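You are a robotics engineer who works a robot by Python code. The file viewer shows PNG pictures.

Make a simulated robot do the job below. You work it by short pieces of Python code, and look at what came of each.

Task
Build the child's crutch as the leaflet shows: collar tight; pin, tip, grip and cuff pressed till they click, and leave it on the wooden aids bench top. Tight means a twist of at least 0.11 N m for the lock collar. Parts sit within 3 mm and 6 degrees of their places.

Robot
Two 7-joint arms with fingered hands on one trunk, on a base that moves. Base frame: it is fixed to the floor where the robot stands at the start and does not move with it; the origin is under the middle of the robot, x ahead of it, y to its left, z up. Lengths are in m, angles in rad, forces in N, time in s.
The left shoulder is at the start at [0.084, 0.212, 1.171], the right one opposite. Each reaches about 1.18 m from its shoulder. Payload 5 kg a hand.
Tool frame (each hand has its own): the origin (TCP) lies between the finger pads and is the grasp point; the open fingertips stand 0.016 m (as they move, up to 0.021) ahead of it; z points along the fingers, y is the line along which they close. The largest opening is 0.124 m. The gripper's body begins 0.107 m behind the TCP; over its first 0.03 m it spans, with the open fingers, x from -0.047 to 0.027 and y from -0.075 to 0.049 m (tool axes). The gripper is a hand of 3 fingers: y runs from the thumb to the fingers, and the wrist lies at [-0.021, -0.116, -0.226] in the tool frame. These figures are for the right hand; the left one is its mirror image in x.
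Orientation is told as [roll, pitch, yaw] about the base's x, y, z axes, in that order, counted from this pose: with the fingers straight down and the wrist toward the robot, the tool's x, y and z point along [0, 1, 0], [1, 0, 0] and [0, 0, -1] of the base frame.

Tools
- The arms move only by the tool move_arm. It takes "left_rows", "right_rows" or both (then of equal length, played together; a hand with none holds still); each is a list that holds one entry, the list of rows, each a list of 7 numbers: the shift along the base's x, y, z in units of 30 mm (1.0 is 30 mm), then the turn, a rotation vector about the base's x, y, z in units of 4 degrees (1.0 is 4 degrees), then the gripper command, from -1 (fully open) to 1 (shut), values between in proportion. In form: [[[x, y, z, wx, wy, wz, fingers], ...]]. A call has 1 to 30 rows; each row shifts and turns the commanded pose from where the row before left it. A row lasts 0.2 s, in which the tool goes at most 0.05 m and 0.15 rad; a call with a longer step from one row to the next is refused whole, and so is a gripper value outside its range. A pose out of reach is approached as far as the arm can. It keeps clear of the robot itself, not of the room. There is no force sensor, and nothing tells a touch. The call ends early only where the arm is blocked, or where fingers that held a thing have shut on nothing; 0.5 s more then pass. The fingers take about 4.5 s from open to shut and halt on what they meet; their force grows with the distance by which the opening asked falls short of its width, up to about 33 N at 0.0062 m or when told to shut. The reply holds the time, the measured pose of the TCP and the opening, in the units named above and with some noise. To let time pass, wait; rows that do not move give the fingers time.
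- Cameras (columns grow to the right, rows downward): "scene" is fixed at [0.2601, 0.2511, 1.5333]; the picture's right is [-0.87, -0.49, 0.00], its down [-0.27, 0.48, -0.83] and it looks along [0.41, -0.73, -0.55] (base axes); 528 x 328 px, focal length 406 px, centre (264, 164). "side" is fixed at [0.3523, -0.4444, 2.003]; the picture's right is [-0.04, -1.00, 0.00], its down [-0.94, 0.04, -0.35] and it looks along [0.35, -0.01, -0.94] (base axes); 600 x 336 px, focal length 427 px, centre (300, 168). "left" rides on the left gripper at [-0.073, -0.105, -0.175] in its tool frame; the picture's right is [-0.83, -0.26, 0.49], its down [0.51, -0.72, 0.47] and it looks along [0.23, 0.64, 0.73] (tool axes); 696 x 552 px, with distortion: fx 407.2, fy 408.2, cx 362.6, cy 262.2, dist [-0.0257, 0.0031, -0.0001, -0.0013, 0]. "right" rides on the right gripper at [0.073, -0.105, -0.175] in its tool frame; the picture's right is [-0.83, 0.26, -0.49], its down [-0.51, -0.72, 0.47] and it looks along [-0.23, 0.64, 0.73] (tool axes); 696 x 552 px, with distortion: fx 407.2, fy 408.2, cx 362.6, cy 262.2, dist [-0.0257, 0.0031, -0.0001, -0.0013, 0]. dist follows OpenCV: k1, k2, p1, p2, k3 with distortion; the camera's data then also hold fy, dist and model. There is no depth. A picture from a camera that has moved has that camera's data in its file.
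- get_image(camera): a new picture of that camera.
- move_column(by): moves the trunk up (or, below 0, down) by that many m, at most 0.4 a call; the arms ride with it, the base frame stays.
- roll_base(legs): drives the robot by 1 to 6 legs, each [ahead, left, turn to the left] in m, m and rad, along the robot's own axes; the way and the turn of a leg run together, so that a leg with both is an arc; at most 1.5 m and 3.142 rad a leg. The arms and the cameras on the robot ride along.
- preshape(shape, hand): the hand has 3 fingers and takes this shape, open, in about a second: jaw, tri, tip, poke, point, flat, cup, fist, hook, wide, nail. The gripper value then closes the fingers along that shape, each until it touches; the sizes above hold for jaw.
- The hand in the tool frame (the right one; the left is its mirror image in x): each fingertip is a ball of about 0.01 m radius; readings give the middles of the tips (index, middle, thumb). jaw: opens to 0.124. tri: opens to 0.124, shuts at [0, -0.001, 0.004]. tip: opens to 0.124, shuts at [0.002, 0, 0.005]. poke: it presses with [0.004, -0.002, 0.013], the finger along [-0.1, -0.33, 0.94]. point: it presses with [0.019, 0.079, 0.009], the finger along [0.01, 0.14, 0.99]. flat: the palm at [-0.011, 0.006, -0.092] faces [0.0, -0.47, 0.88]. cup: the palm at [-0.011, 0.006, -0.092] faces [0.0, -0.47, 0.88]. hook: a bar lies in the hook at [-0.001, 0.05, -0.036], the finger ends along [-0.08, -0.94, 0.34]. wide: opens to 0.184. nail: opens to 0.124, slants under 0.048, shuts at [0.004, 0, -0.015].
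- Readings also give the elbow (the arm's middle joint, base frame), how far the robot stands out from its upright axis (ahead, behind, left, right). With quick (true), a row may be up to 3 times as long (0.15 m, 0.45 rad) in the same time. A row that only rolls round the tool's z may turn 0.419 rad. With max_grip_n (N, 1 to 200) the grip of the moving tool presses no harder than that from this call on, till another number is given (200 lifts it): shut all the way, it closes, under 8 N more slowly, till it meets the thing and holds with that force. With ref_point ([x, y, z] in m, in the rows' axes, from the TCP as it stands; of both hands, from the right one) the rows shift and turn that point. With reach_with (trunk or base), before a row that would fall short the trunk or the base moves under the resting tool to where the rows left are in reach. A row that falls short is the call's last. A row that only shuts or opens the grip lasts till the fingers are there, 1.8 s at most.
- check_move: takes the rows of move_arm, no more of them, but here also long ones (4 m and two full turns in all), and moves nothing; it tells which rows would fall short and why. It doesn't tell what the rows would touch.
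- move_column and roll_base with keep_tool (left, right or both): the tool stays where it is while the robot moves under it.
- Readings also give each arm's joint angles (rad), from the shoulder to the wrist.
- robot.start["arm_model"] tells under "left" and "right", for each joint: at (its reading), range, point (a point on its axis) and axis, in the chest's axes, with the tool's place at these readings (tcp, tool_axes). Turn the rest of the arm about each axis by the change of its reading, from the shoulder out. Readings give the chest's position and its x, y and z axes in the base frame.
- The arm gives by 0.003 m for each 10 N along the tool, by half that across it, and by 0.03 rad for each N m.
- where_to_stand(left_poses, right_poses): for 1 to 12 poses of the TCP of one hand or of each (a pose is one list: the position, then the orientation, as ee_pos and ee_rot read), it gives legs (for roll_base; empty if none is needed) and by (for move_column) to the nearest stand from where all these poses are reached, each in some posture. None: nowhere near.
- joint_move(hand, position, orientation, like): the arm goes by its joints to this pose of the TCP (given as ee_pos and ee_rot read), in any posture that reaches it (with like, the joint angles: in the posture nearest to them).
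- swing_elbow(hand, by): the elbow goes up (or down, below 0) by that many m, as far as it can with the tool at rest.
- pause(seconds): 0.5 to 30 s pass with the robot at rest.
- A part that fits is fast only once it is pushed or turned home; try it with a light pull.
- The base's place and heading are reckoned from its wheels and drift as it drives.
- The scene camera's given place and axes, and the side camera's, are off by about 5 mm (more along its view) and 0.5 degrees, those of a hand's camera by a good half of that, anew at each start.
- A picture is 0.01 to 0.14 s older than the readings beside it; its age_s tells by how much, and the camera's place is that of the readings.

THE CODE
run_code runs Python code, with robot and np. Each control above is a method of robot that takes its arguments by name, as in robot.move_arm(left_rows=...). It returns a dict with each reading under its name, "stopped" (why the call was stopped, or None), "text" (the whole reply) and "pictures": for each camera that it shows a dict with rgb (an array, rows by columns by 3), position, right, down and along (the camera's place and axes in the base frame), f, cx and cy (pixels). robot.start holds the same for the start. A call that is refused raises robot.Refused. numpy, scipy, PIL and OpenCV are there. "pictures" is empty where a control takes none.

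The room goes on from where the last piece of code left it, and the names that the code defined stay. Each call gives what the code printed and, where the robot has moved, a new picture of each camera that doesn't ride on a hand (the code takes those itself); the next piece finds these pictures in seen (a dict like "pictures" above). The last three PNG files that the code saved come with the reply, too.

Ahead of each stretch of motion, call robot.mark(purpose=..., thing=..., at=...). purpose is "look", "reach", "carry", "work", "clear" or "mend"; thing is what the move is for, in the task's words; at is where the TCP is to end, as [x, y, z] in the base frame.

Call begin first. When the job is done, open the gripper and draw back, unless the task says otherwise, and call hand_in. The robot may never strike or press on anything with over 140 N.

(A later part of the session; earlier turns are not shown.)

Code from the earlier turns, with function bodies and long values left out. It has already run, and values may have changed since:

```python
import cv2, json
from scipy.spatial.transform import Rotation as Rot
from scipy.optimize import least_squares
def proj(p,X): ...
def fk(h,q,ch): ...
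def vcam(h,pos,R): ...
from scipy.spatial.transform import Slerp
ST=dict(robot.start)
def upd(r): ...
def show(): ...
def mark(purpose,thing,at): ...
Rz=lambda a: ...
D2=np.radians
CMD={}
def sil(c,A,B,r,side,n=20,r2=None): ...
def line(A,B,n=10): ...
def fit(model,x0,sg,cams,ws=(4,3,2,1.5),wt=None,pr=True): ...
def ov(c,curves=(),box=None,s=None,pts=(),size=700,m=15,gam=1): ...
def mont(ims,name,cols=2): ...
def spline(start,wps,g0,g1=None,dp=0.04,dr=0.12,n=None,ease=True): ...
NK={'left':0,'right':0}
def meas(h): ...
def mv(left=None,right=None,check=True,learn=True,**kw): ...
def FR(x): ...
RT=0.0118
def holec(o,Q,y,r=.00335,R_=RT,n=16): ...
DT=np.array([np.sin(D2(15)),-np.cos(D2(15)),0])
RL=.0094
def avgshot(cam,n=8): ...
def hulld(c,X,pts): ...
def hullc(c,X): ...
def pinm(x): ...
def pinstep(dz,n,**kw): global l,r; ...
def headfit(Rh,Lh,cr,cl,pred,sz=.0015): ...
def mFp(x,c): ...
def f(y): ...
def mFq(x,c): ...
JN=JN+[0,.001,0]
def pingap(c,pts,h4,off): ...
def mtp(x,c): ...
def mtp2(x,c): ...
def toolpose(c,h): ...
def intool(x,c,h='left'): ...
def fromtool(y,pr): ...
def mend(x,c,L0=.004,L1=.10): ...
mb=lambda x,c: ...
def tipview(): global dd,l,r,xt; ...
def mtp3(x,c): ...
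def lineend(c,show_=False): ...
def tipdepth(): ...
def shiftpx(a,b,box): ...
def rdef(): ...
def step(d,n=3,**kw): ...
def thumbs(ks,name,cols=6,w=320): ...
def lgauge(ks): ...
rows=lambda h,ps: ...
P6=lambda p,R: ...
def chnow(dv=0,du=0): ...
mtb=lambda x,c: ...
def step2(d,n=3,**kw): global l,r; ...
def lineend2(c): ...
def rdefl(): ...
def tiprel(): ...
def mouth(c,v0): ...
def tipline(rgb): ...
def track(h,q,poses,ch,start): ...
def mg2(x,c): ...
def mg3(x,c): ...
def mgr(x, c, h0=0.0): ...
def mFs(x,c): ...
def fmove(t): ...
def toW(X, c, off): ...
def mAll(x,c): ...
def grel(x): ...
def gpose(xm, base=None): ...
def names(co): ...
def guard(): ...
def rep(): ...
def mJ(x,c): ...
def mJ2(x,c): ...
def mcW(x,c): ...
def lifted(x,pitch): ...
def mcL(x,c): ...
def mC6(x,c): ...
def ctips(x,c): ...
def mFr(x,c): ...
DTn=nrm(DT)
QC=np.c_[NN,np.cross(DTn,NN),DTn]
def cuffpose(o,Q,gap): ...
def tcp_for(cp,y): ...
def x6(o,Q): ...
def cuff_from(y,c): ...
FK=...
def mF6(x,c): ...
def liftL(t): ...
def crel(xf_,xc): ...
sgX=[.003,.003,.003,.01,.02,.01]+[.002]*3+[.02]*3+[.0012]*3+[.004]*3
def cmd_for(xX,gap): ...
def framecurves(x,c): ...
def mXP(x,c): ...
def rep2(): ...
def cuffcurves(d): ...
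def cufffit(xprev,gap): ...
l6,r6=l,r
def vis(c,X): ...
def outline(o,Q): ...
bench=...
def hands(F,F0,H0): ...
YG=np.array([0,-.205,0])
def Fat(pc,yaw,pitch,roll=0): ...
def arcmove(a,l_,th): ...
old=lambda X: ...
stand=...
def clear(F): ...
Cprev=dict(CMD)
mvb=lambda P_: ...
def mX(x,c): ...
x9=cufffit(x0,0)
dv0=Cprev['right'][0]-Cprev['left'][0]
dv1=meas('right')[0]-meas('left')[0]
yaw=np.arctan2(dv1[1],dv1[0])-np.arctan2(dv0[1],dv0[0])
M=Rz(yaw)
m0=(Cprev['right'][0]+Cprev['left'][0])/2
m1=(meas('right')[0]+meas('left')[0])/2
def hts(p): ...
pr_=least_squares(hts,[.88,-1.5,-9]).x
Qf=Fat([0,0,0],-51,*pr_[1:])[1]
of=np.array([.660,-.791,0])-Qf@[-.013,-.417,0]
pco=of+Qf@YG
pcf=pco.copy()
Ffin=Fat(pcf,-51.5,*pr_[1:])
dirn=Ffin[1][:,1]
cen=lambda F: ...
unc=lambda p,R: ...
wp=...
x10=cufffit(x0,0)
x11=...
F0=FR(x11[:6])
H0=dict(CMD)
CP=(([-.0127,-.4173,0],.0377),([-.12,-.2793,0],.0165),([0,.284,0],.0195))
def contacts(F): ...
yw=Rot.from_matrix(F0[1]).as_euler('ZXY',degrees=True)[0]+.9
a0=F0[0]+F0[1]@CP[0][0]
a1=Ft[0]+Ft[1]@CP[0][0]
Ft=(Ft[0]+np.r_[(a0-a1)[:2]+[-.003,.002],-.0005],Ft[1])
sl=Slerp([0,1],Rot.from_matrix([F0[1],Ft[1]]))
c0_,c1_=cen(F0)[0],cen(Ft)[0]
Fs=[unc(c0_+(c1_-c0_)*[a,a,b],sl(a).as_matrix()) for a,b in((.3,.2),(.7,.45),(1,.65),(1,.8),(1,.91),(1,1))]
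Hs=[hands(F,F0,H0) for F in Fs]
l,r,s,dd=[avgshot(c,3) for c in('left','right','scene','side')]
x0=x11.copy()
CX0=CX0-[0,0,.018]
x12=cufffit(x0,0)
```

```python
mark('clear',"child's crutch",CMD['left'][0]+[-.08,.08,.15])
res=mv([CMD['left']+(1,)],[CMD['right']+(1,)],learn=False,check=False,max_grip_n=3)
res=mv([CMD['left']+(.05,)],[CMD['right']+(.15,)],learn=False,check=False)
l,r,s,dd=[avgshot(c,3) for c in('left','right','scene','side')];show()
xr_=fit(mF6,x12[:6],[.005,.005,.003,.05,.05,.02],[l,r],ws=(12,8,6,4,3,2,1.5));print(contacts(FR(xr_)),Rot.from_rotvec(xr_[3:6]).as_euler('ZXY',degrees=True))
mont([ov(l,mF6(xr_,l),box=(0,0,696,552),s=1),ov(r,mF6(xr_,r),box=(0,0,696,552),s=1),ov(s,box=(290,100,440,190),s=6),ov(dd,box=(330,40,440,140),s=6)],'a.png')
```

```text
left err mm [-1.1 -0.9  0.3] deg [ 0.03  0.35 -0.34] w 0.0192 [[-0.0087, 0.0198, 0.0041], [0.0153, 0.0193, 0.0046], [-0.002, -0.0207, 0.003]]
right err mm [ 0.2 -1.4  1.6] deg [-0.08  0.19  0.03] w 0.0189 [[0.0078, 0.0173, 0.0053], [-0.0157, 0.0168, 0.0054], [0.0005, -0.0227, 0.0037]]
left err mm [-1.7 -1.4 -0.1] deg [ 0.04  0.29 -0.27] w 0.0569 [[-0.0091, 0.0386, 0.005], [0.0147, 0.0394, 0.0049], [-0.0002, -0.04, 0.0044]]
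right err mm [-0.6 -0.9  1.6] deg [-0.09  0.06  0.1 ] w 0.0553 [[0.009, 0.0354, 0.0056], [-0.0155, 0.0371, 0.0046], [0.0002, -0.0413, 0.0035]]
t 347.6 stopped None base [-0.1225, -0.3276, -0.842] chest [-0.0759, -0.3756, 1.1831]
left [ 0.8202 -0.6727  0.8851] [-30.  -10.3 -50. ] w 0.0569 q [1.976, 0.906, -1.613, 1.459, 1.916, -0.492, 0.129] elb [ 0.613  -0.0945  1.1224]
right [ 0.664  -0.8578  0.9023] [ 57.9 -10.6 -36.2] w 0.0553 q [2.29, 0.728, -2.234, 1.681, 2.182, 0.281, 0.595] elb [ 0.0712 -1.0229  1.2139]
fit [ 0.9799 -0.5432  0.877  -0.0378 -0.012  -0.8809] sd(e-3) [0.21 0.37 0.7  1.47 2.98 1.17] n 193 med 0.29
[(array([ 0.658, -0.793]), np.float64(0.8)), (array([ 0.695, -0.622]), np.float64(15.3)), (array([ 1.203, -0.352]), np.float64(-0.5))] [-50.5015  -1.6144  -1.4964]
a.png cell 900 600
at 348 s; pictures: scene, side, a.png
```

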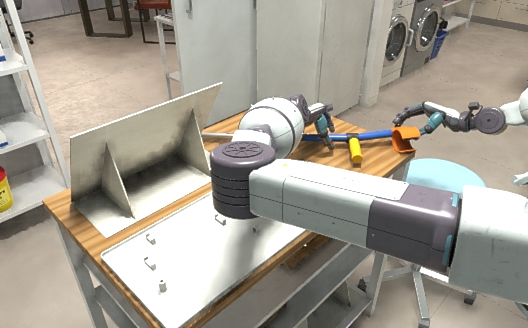

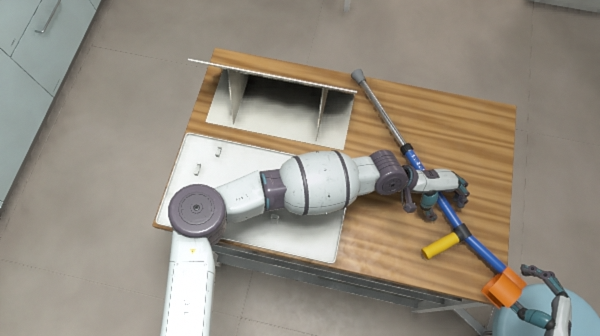

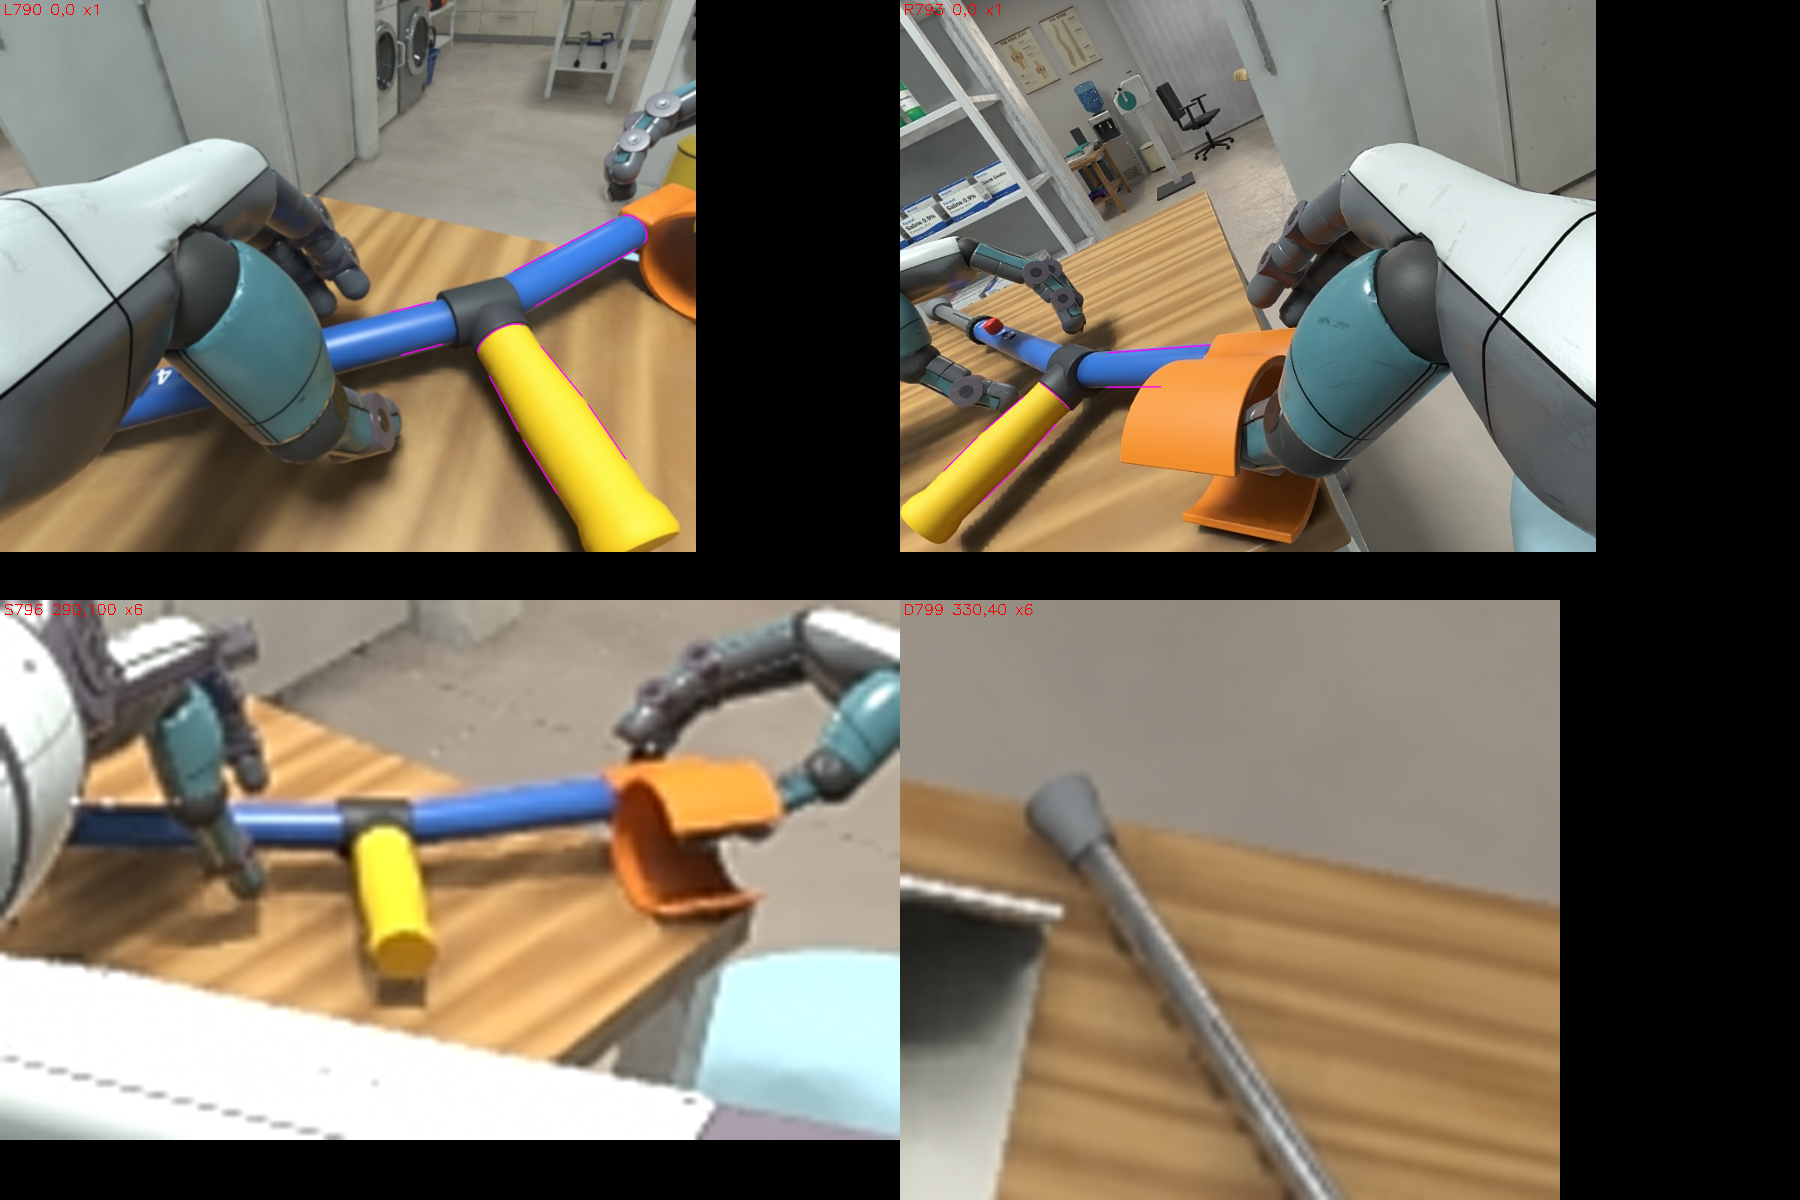

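```python
def tipclear(xr_):
    o_,Q_=FR(xr_);oc,Qc=cuffpose(o_,Q_,.0007)
    for h,(oo,QQ) in(('right',(oc,Qc)),('left',(o_,Q_))):
        p,R=meas(h);print(h,[(QQ.T@(p+R@np.array(t)-oo)*1000).round(1) for t in ST[h+'_fingertips']])
tipclear(xr_)
res=upd(robot.pause(seconds=1.0))
l,r,s,dd=[avgshot(c,3) for c in('left','right','scene','side')]
xr2=fit(mF6,xr_,[.005,.005,.003,.05,.05,.02],[l,r],ws=(12,8,6,4,3,2,1.5));print(contacts(FR(xr2)),Rot.from_rotvec(xr2[3:6]).as_euler('ZXY',degrees=True));tipclear(xr2)
mont([ov(l,mF6(xr2,l),box=(0,0,696,552),s=1),ov(r,mF6(xr2,r),box=(0,0,696,552),s=1),ov(l,box=(570,120,696,340),s=4),ov(dd,box=(460,240,580,336),s=8)],'a.png')
```

```text
right [array([ 79.8,  23.2, -29.3]), array([ 84.6,   3.1, -16. ]), array([  5.1,   4.1, -24.3])]
left [array([  36.9, -215.3,    8.4]), array([  39.3, -194.3,   -2.5]), array([ -40.2, -207.4,   -7.3])]
fit [ 0.9805 -0.5437  0.8767 -0.0275  0.0091 -0.8815] sd(e-3) [0.2  0.36 0.68 1.42 2.83 1.13] n 192 med 0.18
[(array([ 0.659, -0.794]), np.float64(0.6)), (array([ 0.695, -0.623]), np.float64(17.6)), (array([ 1.204, -0.353]), np.float64(-0.7))] [-50.5138  -1.595   -0.1927]
right [array([ 78.4,  25.3, -29.5]), array([ 83.8,   5.4, -16.1]), array([  6.2,   5.1, -23.5])]
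left [array([  36. , -215.4,    9.7]), array([  38.7, -194.4,   -1.2]), array([ -40.7, -207.6,   -7.8])]
a.png cell 960 880
at 349 s; pictures: scene, side, a.png
```

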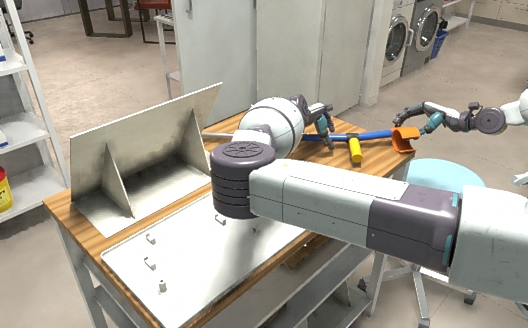

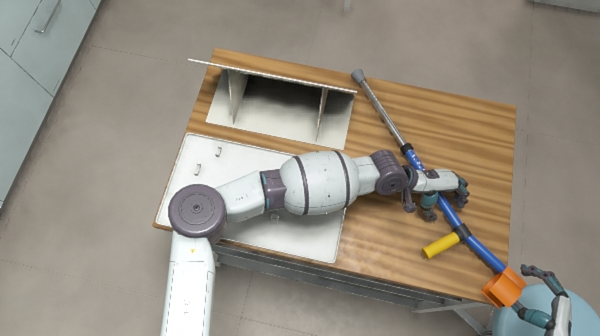

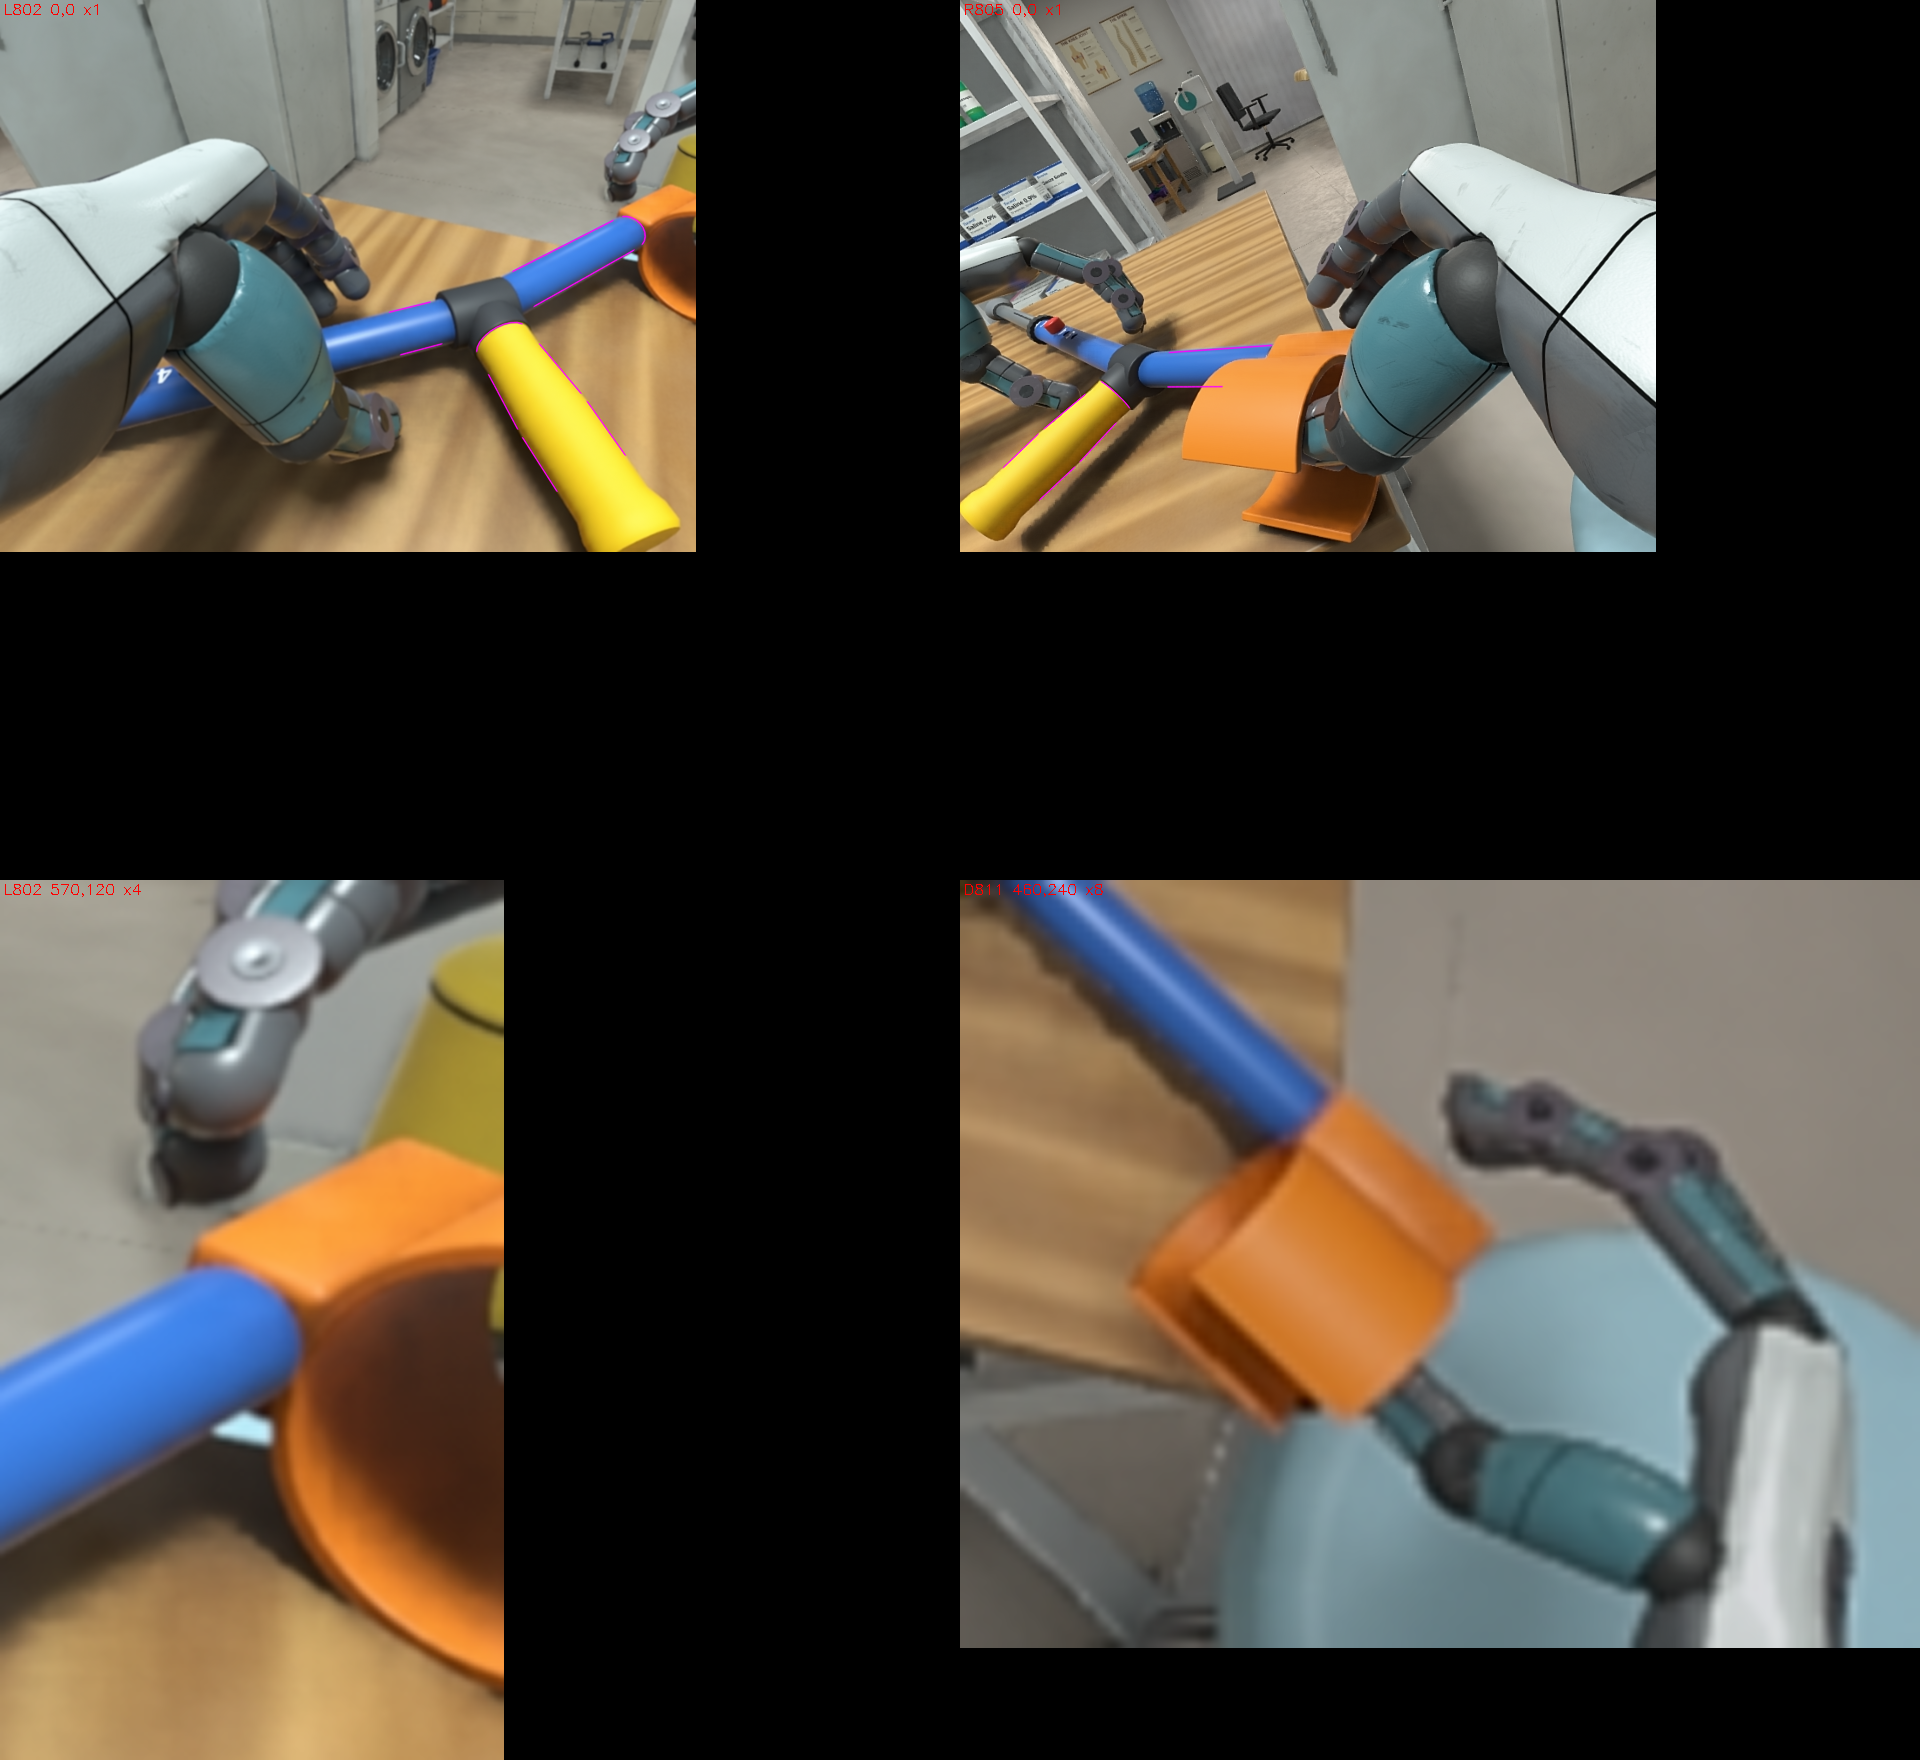

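```python
o_,Q_=FR(xr2);pL,RL_=meas('left');pR,RR_=meas('right');ch=chnow();ql=np.array(ST['left_joint angles']);qr=np.array(ST['right_joint angles'])
for d,yw in(((-.12,.12,.14),20),((-.12,.12,.14),35),((-.06,.14,.14),20),((-.06,.14,.14),35),((-.03,.15,.15),45)):
    p=pL+d;R=Rz(D2(yw))@Rot.from_rotvec(Q_[:,1]*D2(10)).as_matrix()@RL_;c=vcam('left',p,R)
    b,q2=track('left',ql,[(p,R)],ch,(pL,RL_));pts=fk('left',q2,ch)[2];arm=line(pts[3],pts[5],20)
    print(d,yw,b,'stand %.3f'%np.linalg.norm(old(arm)[:,None]-stand[None],axis=2).min(),[proj(c,o_+Q_[:,1]*y).round() for y in(-.095,0,.136,.28)],'cam in frame',(Q_.T@(c['position']-o_)).round(2))
```

```text
(-0.12, 0.12, 0.14) 20 [np.float64(0.47)] stand 0.337 [array([261., 268.]), array([178., 265.]), array([ 67., 260.]), array([-43., 256.])] cam in frame [-0.28 -0.25  0.33]
(-0.12, 0.12, 0.14) 35 [np.float64(0.37)] stand 0.379 [array([309., 253.]), array([237., 235.]), array([146., 212.]), array([ 64., 192.])] cam in frame [-0.27 -0.27  0.33]
(-0.06, 0.14, 0.14) 20 [np.float64(0.61)] stand 0.279 [array([311., 288.]), array([223., 284.]), array([105., 279.]), array([-11., 273.])] cam in frame [-0.25 -0.19  0.33]
(-0.06, 0.14, 0.14) 35 [np.float64(0.51)] stand 0.320 [array([351., 281.]), array([272., 261.]), array([173., 235.]), array([ 83., 212.])] cam in frame [-0.25 -0.21  0.33]
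(-0.03, 0.15, 0.15) 45 [np.float64(0.52)] stand 0.320 [array([397., 306.]), array([321., 273.]), array([230., 233.]), array([153., 200.])] cam in frame [-0.23 -0.2   0.34]
at 349 s; pictures: none, as the robot has not moved
```

```python
poly=np.array([(0,190),(130,175),(210,138),(270,165),(330,205),(375,290),(330,320),(335,375),(405,410),(400,450),(290,465),(170,365),(90,470),(0,520)],np.float32)
out=[]
for dx in(-.04,0,.04):
  for dy in(0,.04,.08):
    for dz in(.12,.15):
      for tx in(0,15,28):
        for ry in(0,10,20):
            p=pL+Q_@[dx,dy,dz];R=Rot.from_rotvec(Q_[:,1]*D2(ry)).as_matrix()@Rot.from_rotvec(Q_[:,0]*D2(tx)).as_matrix()@RL_;c=vcam('left',p,R)
            uv=[proj(c,o_+Q_[:,1]*y+[0,0,.01]) for y in(-.095,-.05,0,.07,.14)]
            m=min(min(-cv2.pointPolygonTest(poly,tuple(map(float,q)),True),q[0],552-q[1]) for q in uv)
            if m>12: out.append((m,dx,dy,dz,tx,ry,p,R,np.array(uv).round().astype(int)[[0,2,4]].tolist()))
out.sort(key=lambda a:-a[0])
for a in out[:14]:
    b,q2=track('left',ql,[a[6:8]],ch,(pL,RL_));pts=fk('left',q2,ch)[2];arm=line(pts[3],pts[5],20)
    print(round(a[0]),a[1:6],b,'stand %.3f'%np.linalg.norm(old(arm)[:,None]-stand[None],axis=2).min(),a[8])
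```

```text
at 349 s; pictures: none, as the robot has not moved
```

```python
out=[]
for dx in(-.04,0,.04):
  for dy in(-.04,0,.04,.08):
    for dz in(.10,.14,.18):
      for tx in(0,15,28):
        for ry in(-10,0,10):
          for yw in(0,20):
            p=pL+Q_@[dx,dy,dz];R=Rz(D2(yw))@Rot.from_rotvec(Q_[:,1]*D2(ry)).as_matrix()@Rot.from_rotvec(Q_[:,0]*D2(tx)).as_matrix()@RL_;c=vcam('left',p,R)
            uv=[proj(c,o_+Q_[:,1]*y+[0,0,.01]) for y in(-.095,-.05,0,.05)]
            m=min(min(-cv2.pointPolygonTest(poly,tuple(map(float,q)),True),q[0],552-q[1]) for q in uv)
            if m>5: out.append((m,(dx,dy,dz,tx,ry,yw),p,R,np.array(uv).round().astype(int)[[0,2,3]].tolist(),proj(c,o_+Q_[:,1]*.136+[0,0,.01]).round()))
out.sort(key=lambda a:-a[0])
for a in out[:16]:
    b,q2=track('left',ql,[a[2:4]],ch,(pL,RL_));pts=fk('left',q2,ch)[2];arm=line(pts[3],pts[5],20)
    print(round(a[0]),a[1],b,'stand %.3f'%np.linalg.norm(old(arm)[:,None]-stand[None],axis=2).min(),a[4],a[5])
```

```text
44 (0.04, 0.08, 0.14, 15, 0, 20) [np.float64(0.8)] stand 0.228 [[378, 506], [259, 507], [205, 508]] [123. 508.]
44 (0.04, 0, 0.14, 15, 0, 20) [np.float64(0.73)] stand 0.290 [[277, 507], [175, 508], [128, 508]] [ 58. 507.]
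44 (0.04, 0.04, 0.14, 15, 0, 20) [np.float64(0.74)] stand 0.261 [[325, 507], [215, 508], [165, 508]] [ 89. 508.]
43 (0.04, -0.04, 0.1, 28, 0, 20) [np.float64(0.73)] stand 0.331 [[255, 491], [175, 500], [140, 503]] [ 89. 508.]
41 (0, 0.08, 0.18, 15, -10, 20) [np.float64(0.8)] stand 0.257 [[408, 505], [300, 509], [251, 511]] [177. 513.]
40 (0, -0.04, 0.14, 15, -10, 20) [np.float64(0.68)] stand 0.337 [[251, 486], [163, 491], [123, 493]] [ 62. 496.]
40 (0, 0.04, 0.18, 15, -10, 20) [np.float64(0.78)] stand 0.290 [[360, 507], [260, 510], [215, 512]] [146. 514.]
40 (0, 0.04, 0.18, 28, -10, 20) [np.float64(0.75)] stand 0.320 [[410, 491], [320, 501], [281, 506]] [224. 512.]
40 (0, 0, 0.18, 28, -10, 20) [np.float64(0.72)] stand 0.345 [[370, 495], [289, 505], [253, 509]] [200. 514.]
40 (0, 0.08, 0.18, 28, -10, 20) [np.float64(0.76)] stand 0.292 [[455, 485], [356, 497], [312, 502]] [249. 509.]
39 (0, -0.04, 0.18, 28, -10, 20) [np.float64(0.69)] stand 0.364 [[333, 500], [260, 508], [227, 511]] [179. 517.]
39 (0, 0, 0.18, 15, -10, 20) [np.float64(0.73)] stand 0.319 [[316, 509], [224, 512], [181, 513]] [117. 514.]
39 (0.04, 0.04, 0.14, 28, 0, 20) [np.float64(0.69)] stand 0.293 [[372, 496], [275, 504], [233, 508]] [171. 512.]
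39 (0.04, 0, 0.14, 28, 0, 20) [np.float64(0.69)] stand 0.318 [[328, 500], [241, 507], [203, 510]] [147. 514.]
39 (0.04, 0.08, 0.14, 28, 0, 20) [np.float64(0.75)] stand 0.263 [[421, 491], [313, 501], [266, 505]] [199. 510.]
39 (0, -0.04, 0.18, 15, -10, 20) [np.float64(0.69)] stand 0.344 [[275, 510], [190, 512], [150, 513]] [ 90. 515.]
at 349 s; pictures: none, as the robot has not moved
```

```python
for h in CMD: CMD[h]=meas(h);NK[h]=1
pL,RL_=CMD['left'];pR,RR_=CMD['right']
Le=(pL+Q_@[.02,.04,.155],Rz(D2(20))@Rot.from_rotvec(Q_[:,1]*D2(-5)).as_matrix()@Rot.from_rotvec(Q_[:,0]*D2(15)).as_matrix()@RL_)
cz=Q_@DTn;Re=(pR+cz*.11+[0,0,.09],RR_)
pl=spline(CMD['left'],[(pL+Q_@[0,.005,.04],RL_),Le],.05,n=10)
pr=spline(CMD['right'],[(pR+cz*.05+[0,0,.002],RR_),Re],.15,n=10)
gs=[0,0,0,0,.1,.25,.4,.55,.7,.8]
pl=[(p,R,.05-g) for (p,R,_),g in zip(pl,gs)];pr=[(p,R,.15-g) for (p,R,_),g in zip(pr,gs)]
oc,Qc=cuffpose(o_,Q_,0)
th=np.array([Qc.T@(p+R@[0,-.041,.004]-oc) for p,R,g in pr]);print((th*1000).round())
assert all(t[2]>.02 or np.hypot(t[0],t[1])<.012 for t in th)
mark('clear',"child's crutch",Le[0])
res=mv(pl,pr,learn=False,max_grip_n=200)
l,r,s,dd=[avgshot(c,8) for c in('left','right','scene','side')];show()
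mont([l['rgb'],r['rgb']],'a.png')
mont([ov(dd,[old(X) for X in outline(o_,Q_)]+bench,box=(140,30,600,336),s=3),ov(s,box=(40,70,528,328),s=3)],'b.png',1)
```

```text
[[  5.   4. -10.]
 [  5.   4.   4.]
 [  5.   5.  19.]
 [  5.   8.  33.]
 [  5.  15.  47.]
 [  5.  29.  60.]
 [  4.  45.  71.]
 [  4.  62.  79.]
 [  4.  78.  84.]
 [  4.  94.  89.]]
left err mm [ 1.2 -0.5 -0.3] deg [-0.07 -0.1  -0.05] w 0.1097 [[-0.0079, 0.0635, 0.0052], [0.015, 0.0627, 0.0041], [0.0001, -0.0653, 0.0038]]
right err mm [ 1.2  0.3 -0.9] deg [-0.01  0.07 -0.09] w 0.1018 [[0.0089, 0.0596, 0.0044], [-0.0165, 0.0601, 0.0048], [0.0008, -0.0609, 0.0041]]
t 351.3 stopped None base [-0.1225, -0.3276, -0.842] chest [-0.0766, -0.3751, 1.1845]
left [ 0.8692 -0.6589  1.0377] [-14.4 -15.2 -32.6] w 0.1097 q [2.36, 0.908, -1.826, 1.635, 1.112, -0.7, 1.075] elb [ 0.6113 -0.09    1.2416]
right [ 0.6007 -0.9458  0.994 ] [ 57.9 -10.5 -36.2] w 0.1018 q [1.995, 1.023, -1.611, 1.712, 1.719, -0.18, 0.82] elb [-0.0638 -1.0438  1.1392]
a.png cell 696 552
b.png cell 1464 918
at 351 s; pictures: scene, side, a.png, b.png
```

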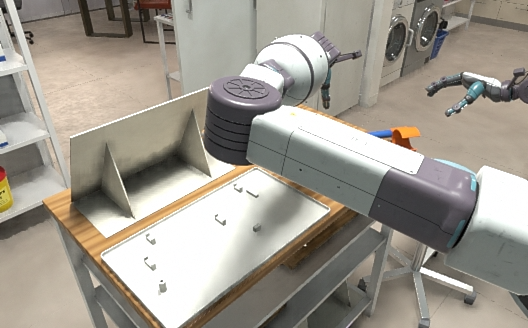

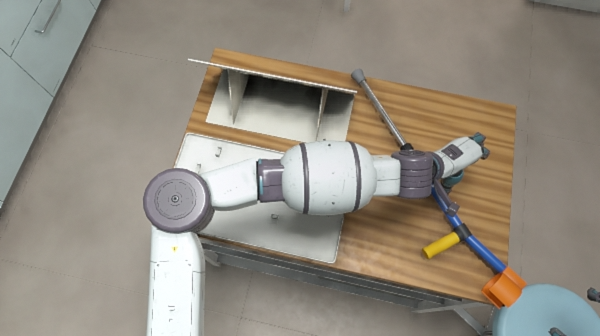

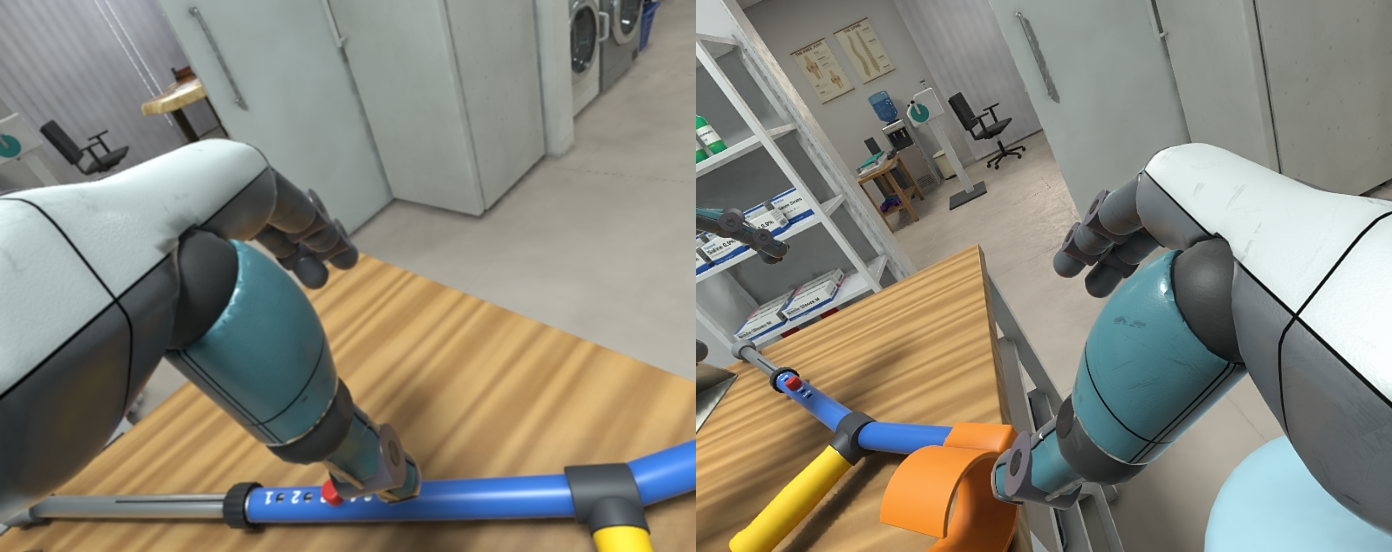

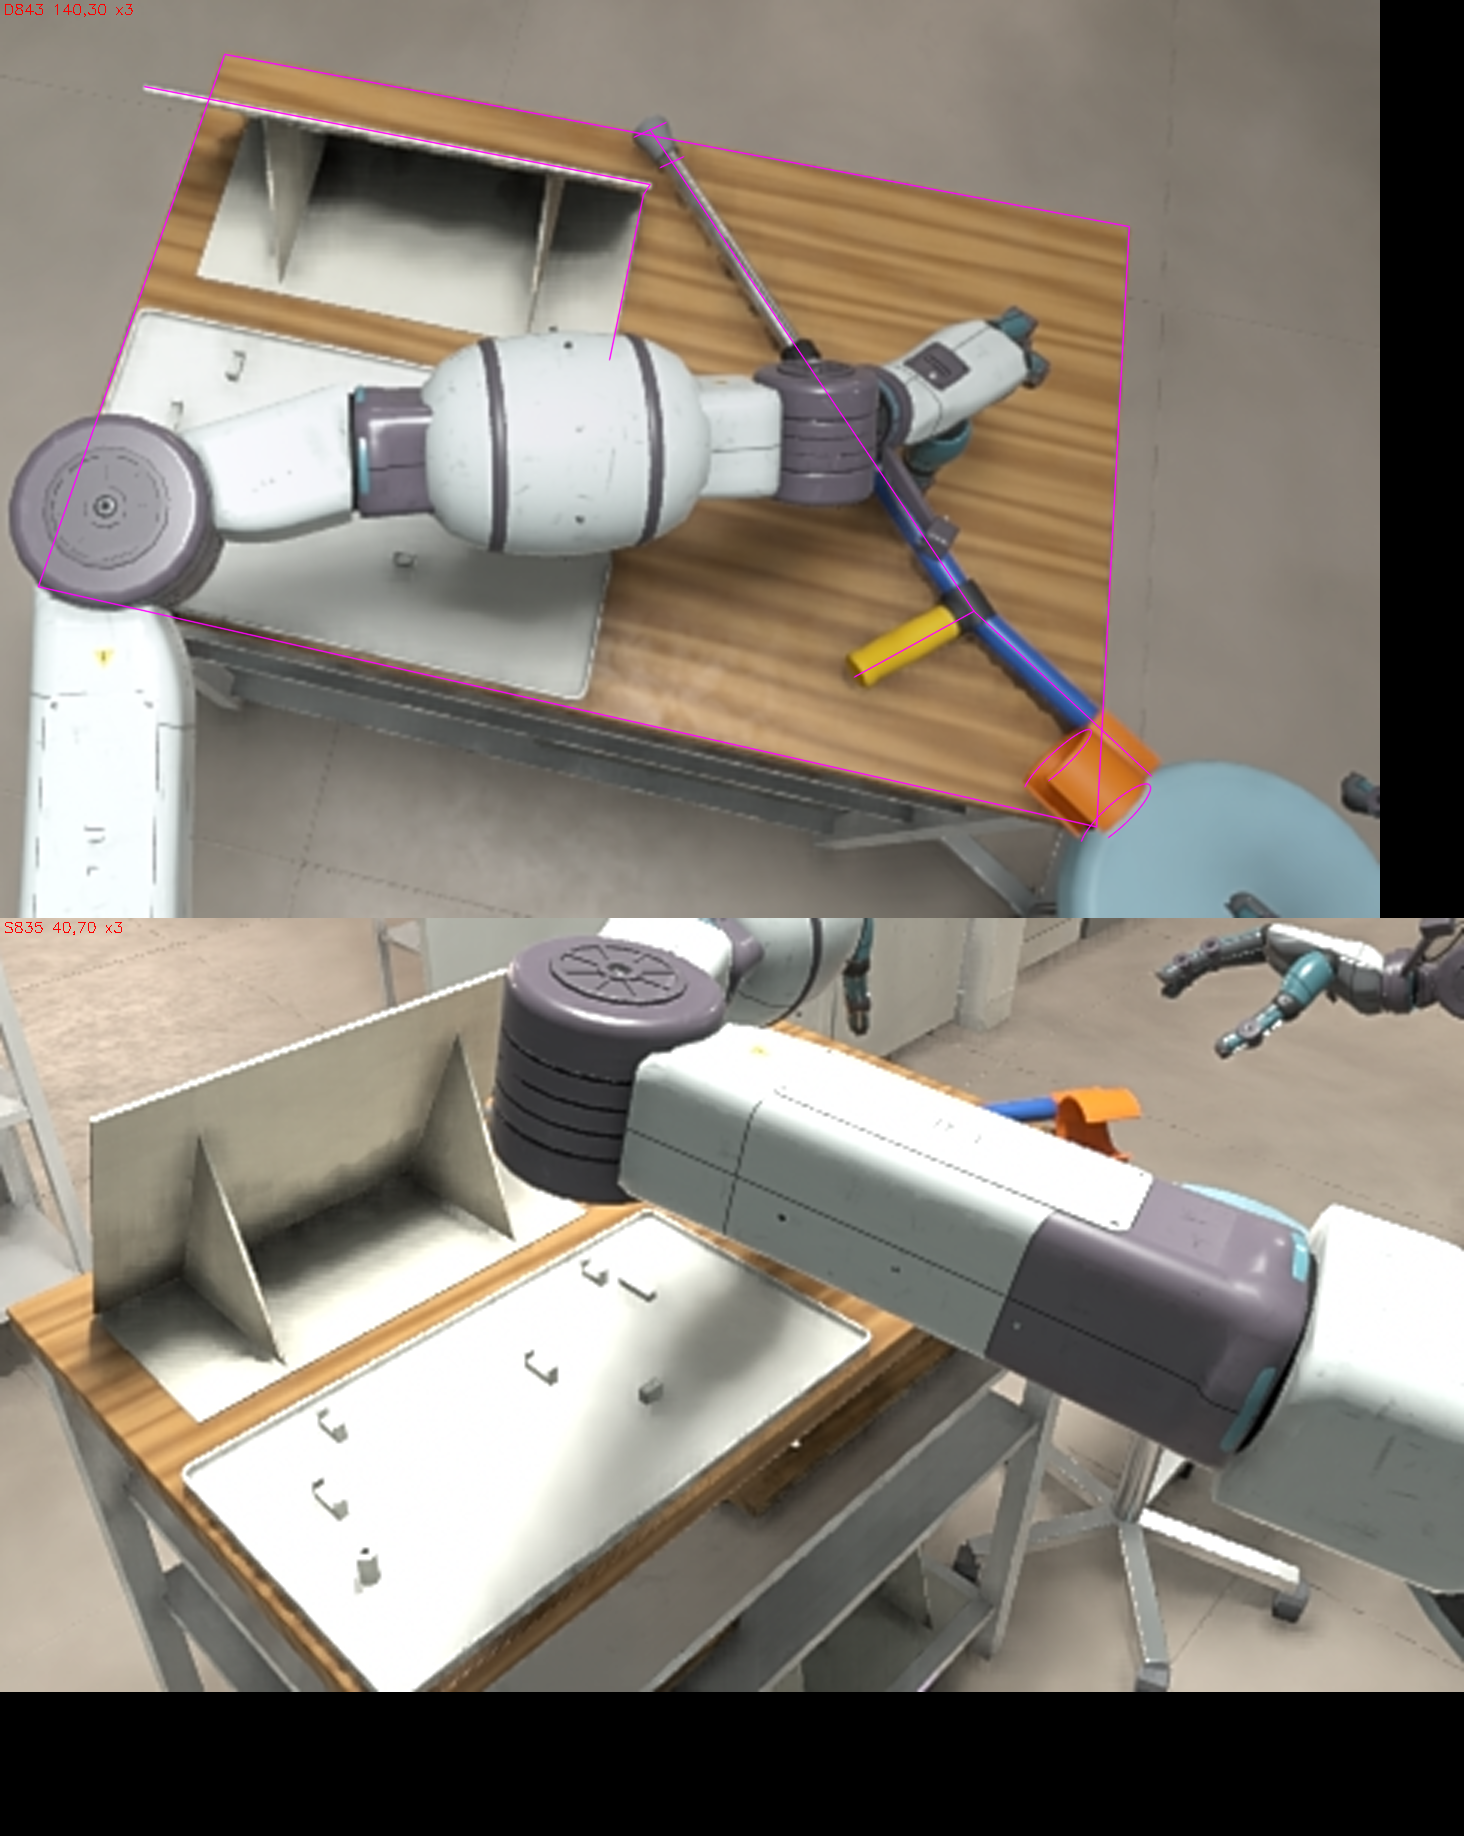

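```python
def mV(x,c):
    o,Q=FR(x[:6]);f=lambda y:o+Q[:,1]*y;D=framecurves(x,c)
    return [sil(c,f(-.175),f(-.25),RT,s_,16) for s_ in(1,-1)]+[sil(c,f(-.022),f(-.075),RT,s_,12) for s_ in(1,-1)]+[sil(c,f(.02),f(.2),RL,s_,20) for s_ in(1,-1)]+[holec(o,Q,-.0453-.025*i) for i in(0,1)]+[D['gm']]
xv=fit(mV,xr2,[.003,.003,.002,.03,.03,.01],[l],ws=(6,4,3,2,1.5,1.2));print(Rot.from_rotvec(xv[3:6]).as_euler('ZXY',degrees=True))
FK['right']='topsa topb g1a g1b g2a g2b gm'.split()
xvr=fit(mF6,xr2,[.003,.003,.002,.03,.03,.01],[r],ws=(6,4,3,2,1.5,1.2));print(Rot.from_rotvec(xvr[3:6]).as_euler('ZXY',degrees=True))
def unwrap(c,x,rad,y0,y1,s=9000,amax=60):
    o,Q=FR(x);Y=np.arange(y0,y1,1/s);A_=D2(np.arange(-amax,amax,.4));gy,ga=np.meshgrid(Y,A_)
    X=np.stack([rad*np.sin(ga),gy,rad*np.cos(ga)],-1)@Q.T+o;uv=(proj(c,X.reshape(-1,3)).reshape(*gy.shape,2)-.5).astype(np.float32)
    im=cv2.remap(c['rgb'],uv[...,0],uv[...,1],cv2.INTER_CUBIC);raw=im.astype(float).mean(2);im=(255*(im/255.)**.7).astype(np.uint8)
    for y in np.arange(np.ceil(y0*100),y1*100)/100:
        cv2.putText(im,'%d'%round(y*1000),(int((y-y0)*s)-10,12),0,.4,(255,0,0),1)
        for a in(-6,6): cv2.circle(im,(int((y-y0)*s),int((a+amax)/.4)),1,(255,0,255),-1)
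    return im,raw,Y,np.degrees(A_)
im1,raw,Y,A_=unwrap(l,xv,RL,0,.2);im2=unwrap(l,xv,.0105,-.12,.03,s=12000)[0]
for a,b in((.015,.05),(.05,.09),(.09,.125)):
    pf=raw[:,(Y>a)&(Y<b)].mean(1);k=np.abs(A_)<30;base_=np.polyval(np.polyfit(A_[(np.abs(A_)>18)&k],pf[(np.abs(A_)>18)&k],1),A_);d=(pf/base_)[k];print(a,b,'line at deg',A_[k][d.argmin()].round(1),d.min().round(2))
mont([im1,im2,ov(l,box=(0,460,440,552),s=4),ov(l,mV(xv,l),box=(200,470,380,540),s=7)],'a.png',1)
```

```text
fit [ 0.9808 -0.5463  0.8768 -0.0386  0.0615 -0.8981] sd(e-3) [0.42 0.22 0.8  6.76 9.08 3.18] n 144 med 0.43
[-51.4144  -3.4026   2.1427]
fit [ 0.9803 -0.5445  0.876  -0.032   0.0121 -0.8799] sd(e-3) [1.33 1.9  1.72 6.53 5.92 5.36] n 85 med 0.31
[-50.4227  -1.89    -0.1482]
0.015 0.05 line at deg -1.6 0.4
0.05 0.09 line at deg -1.2 0.42
0.09 0.125 line at deg -0.4 0.5
a.png cell 1800 490
at 351 s; pictures: a.png
```

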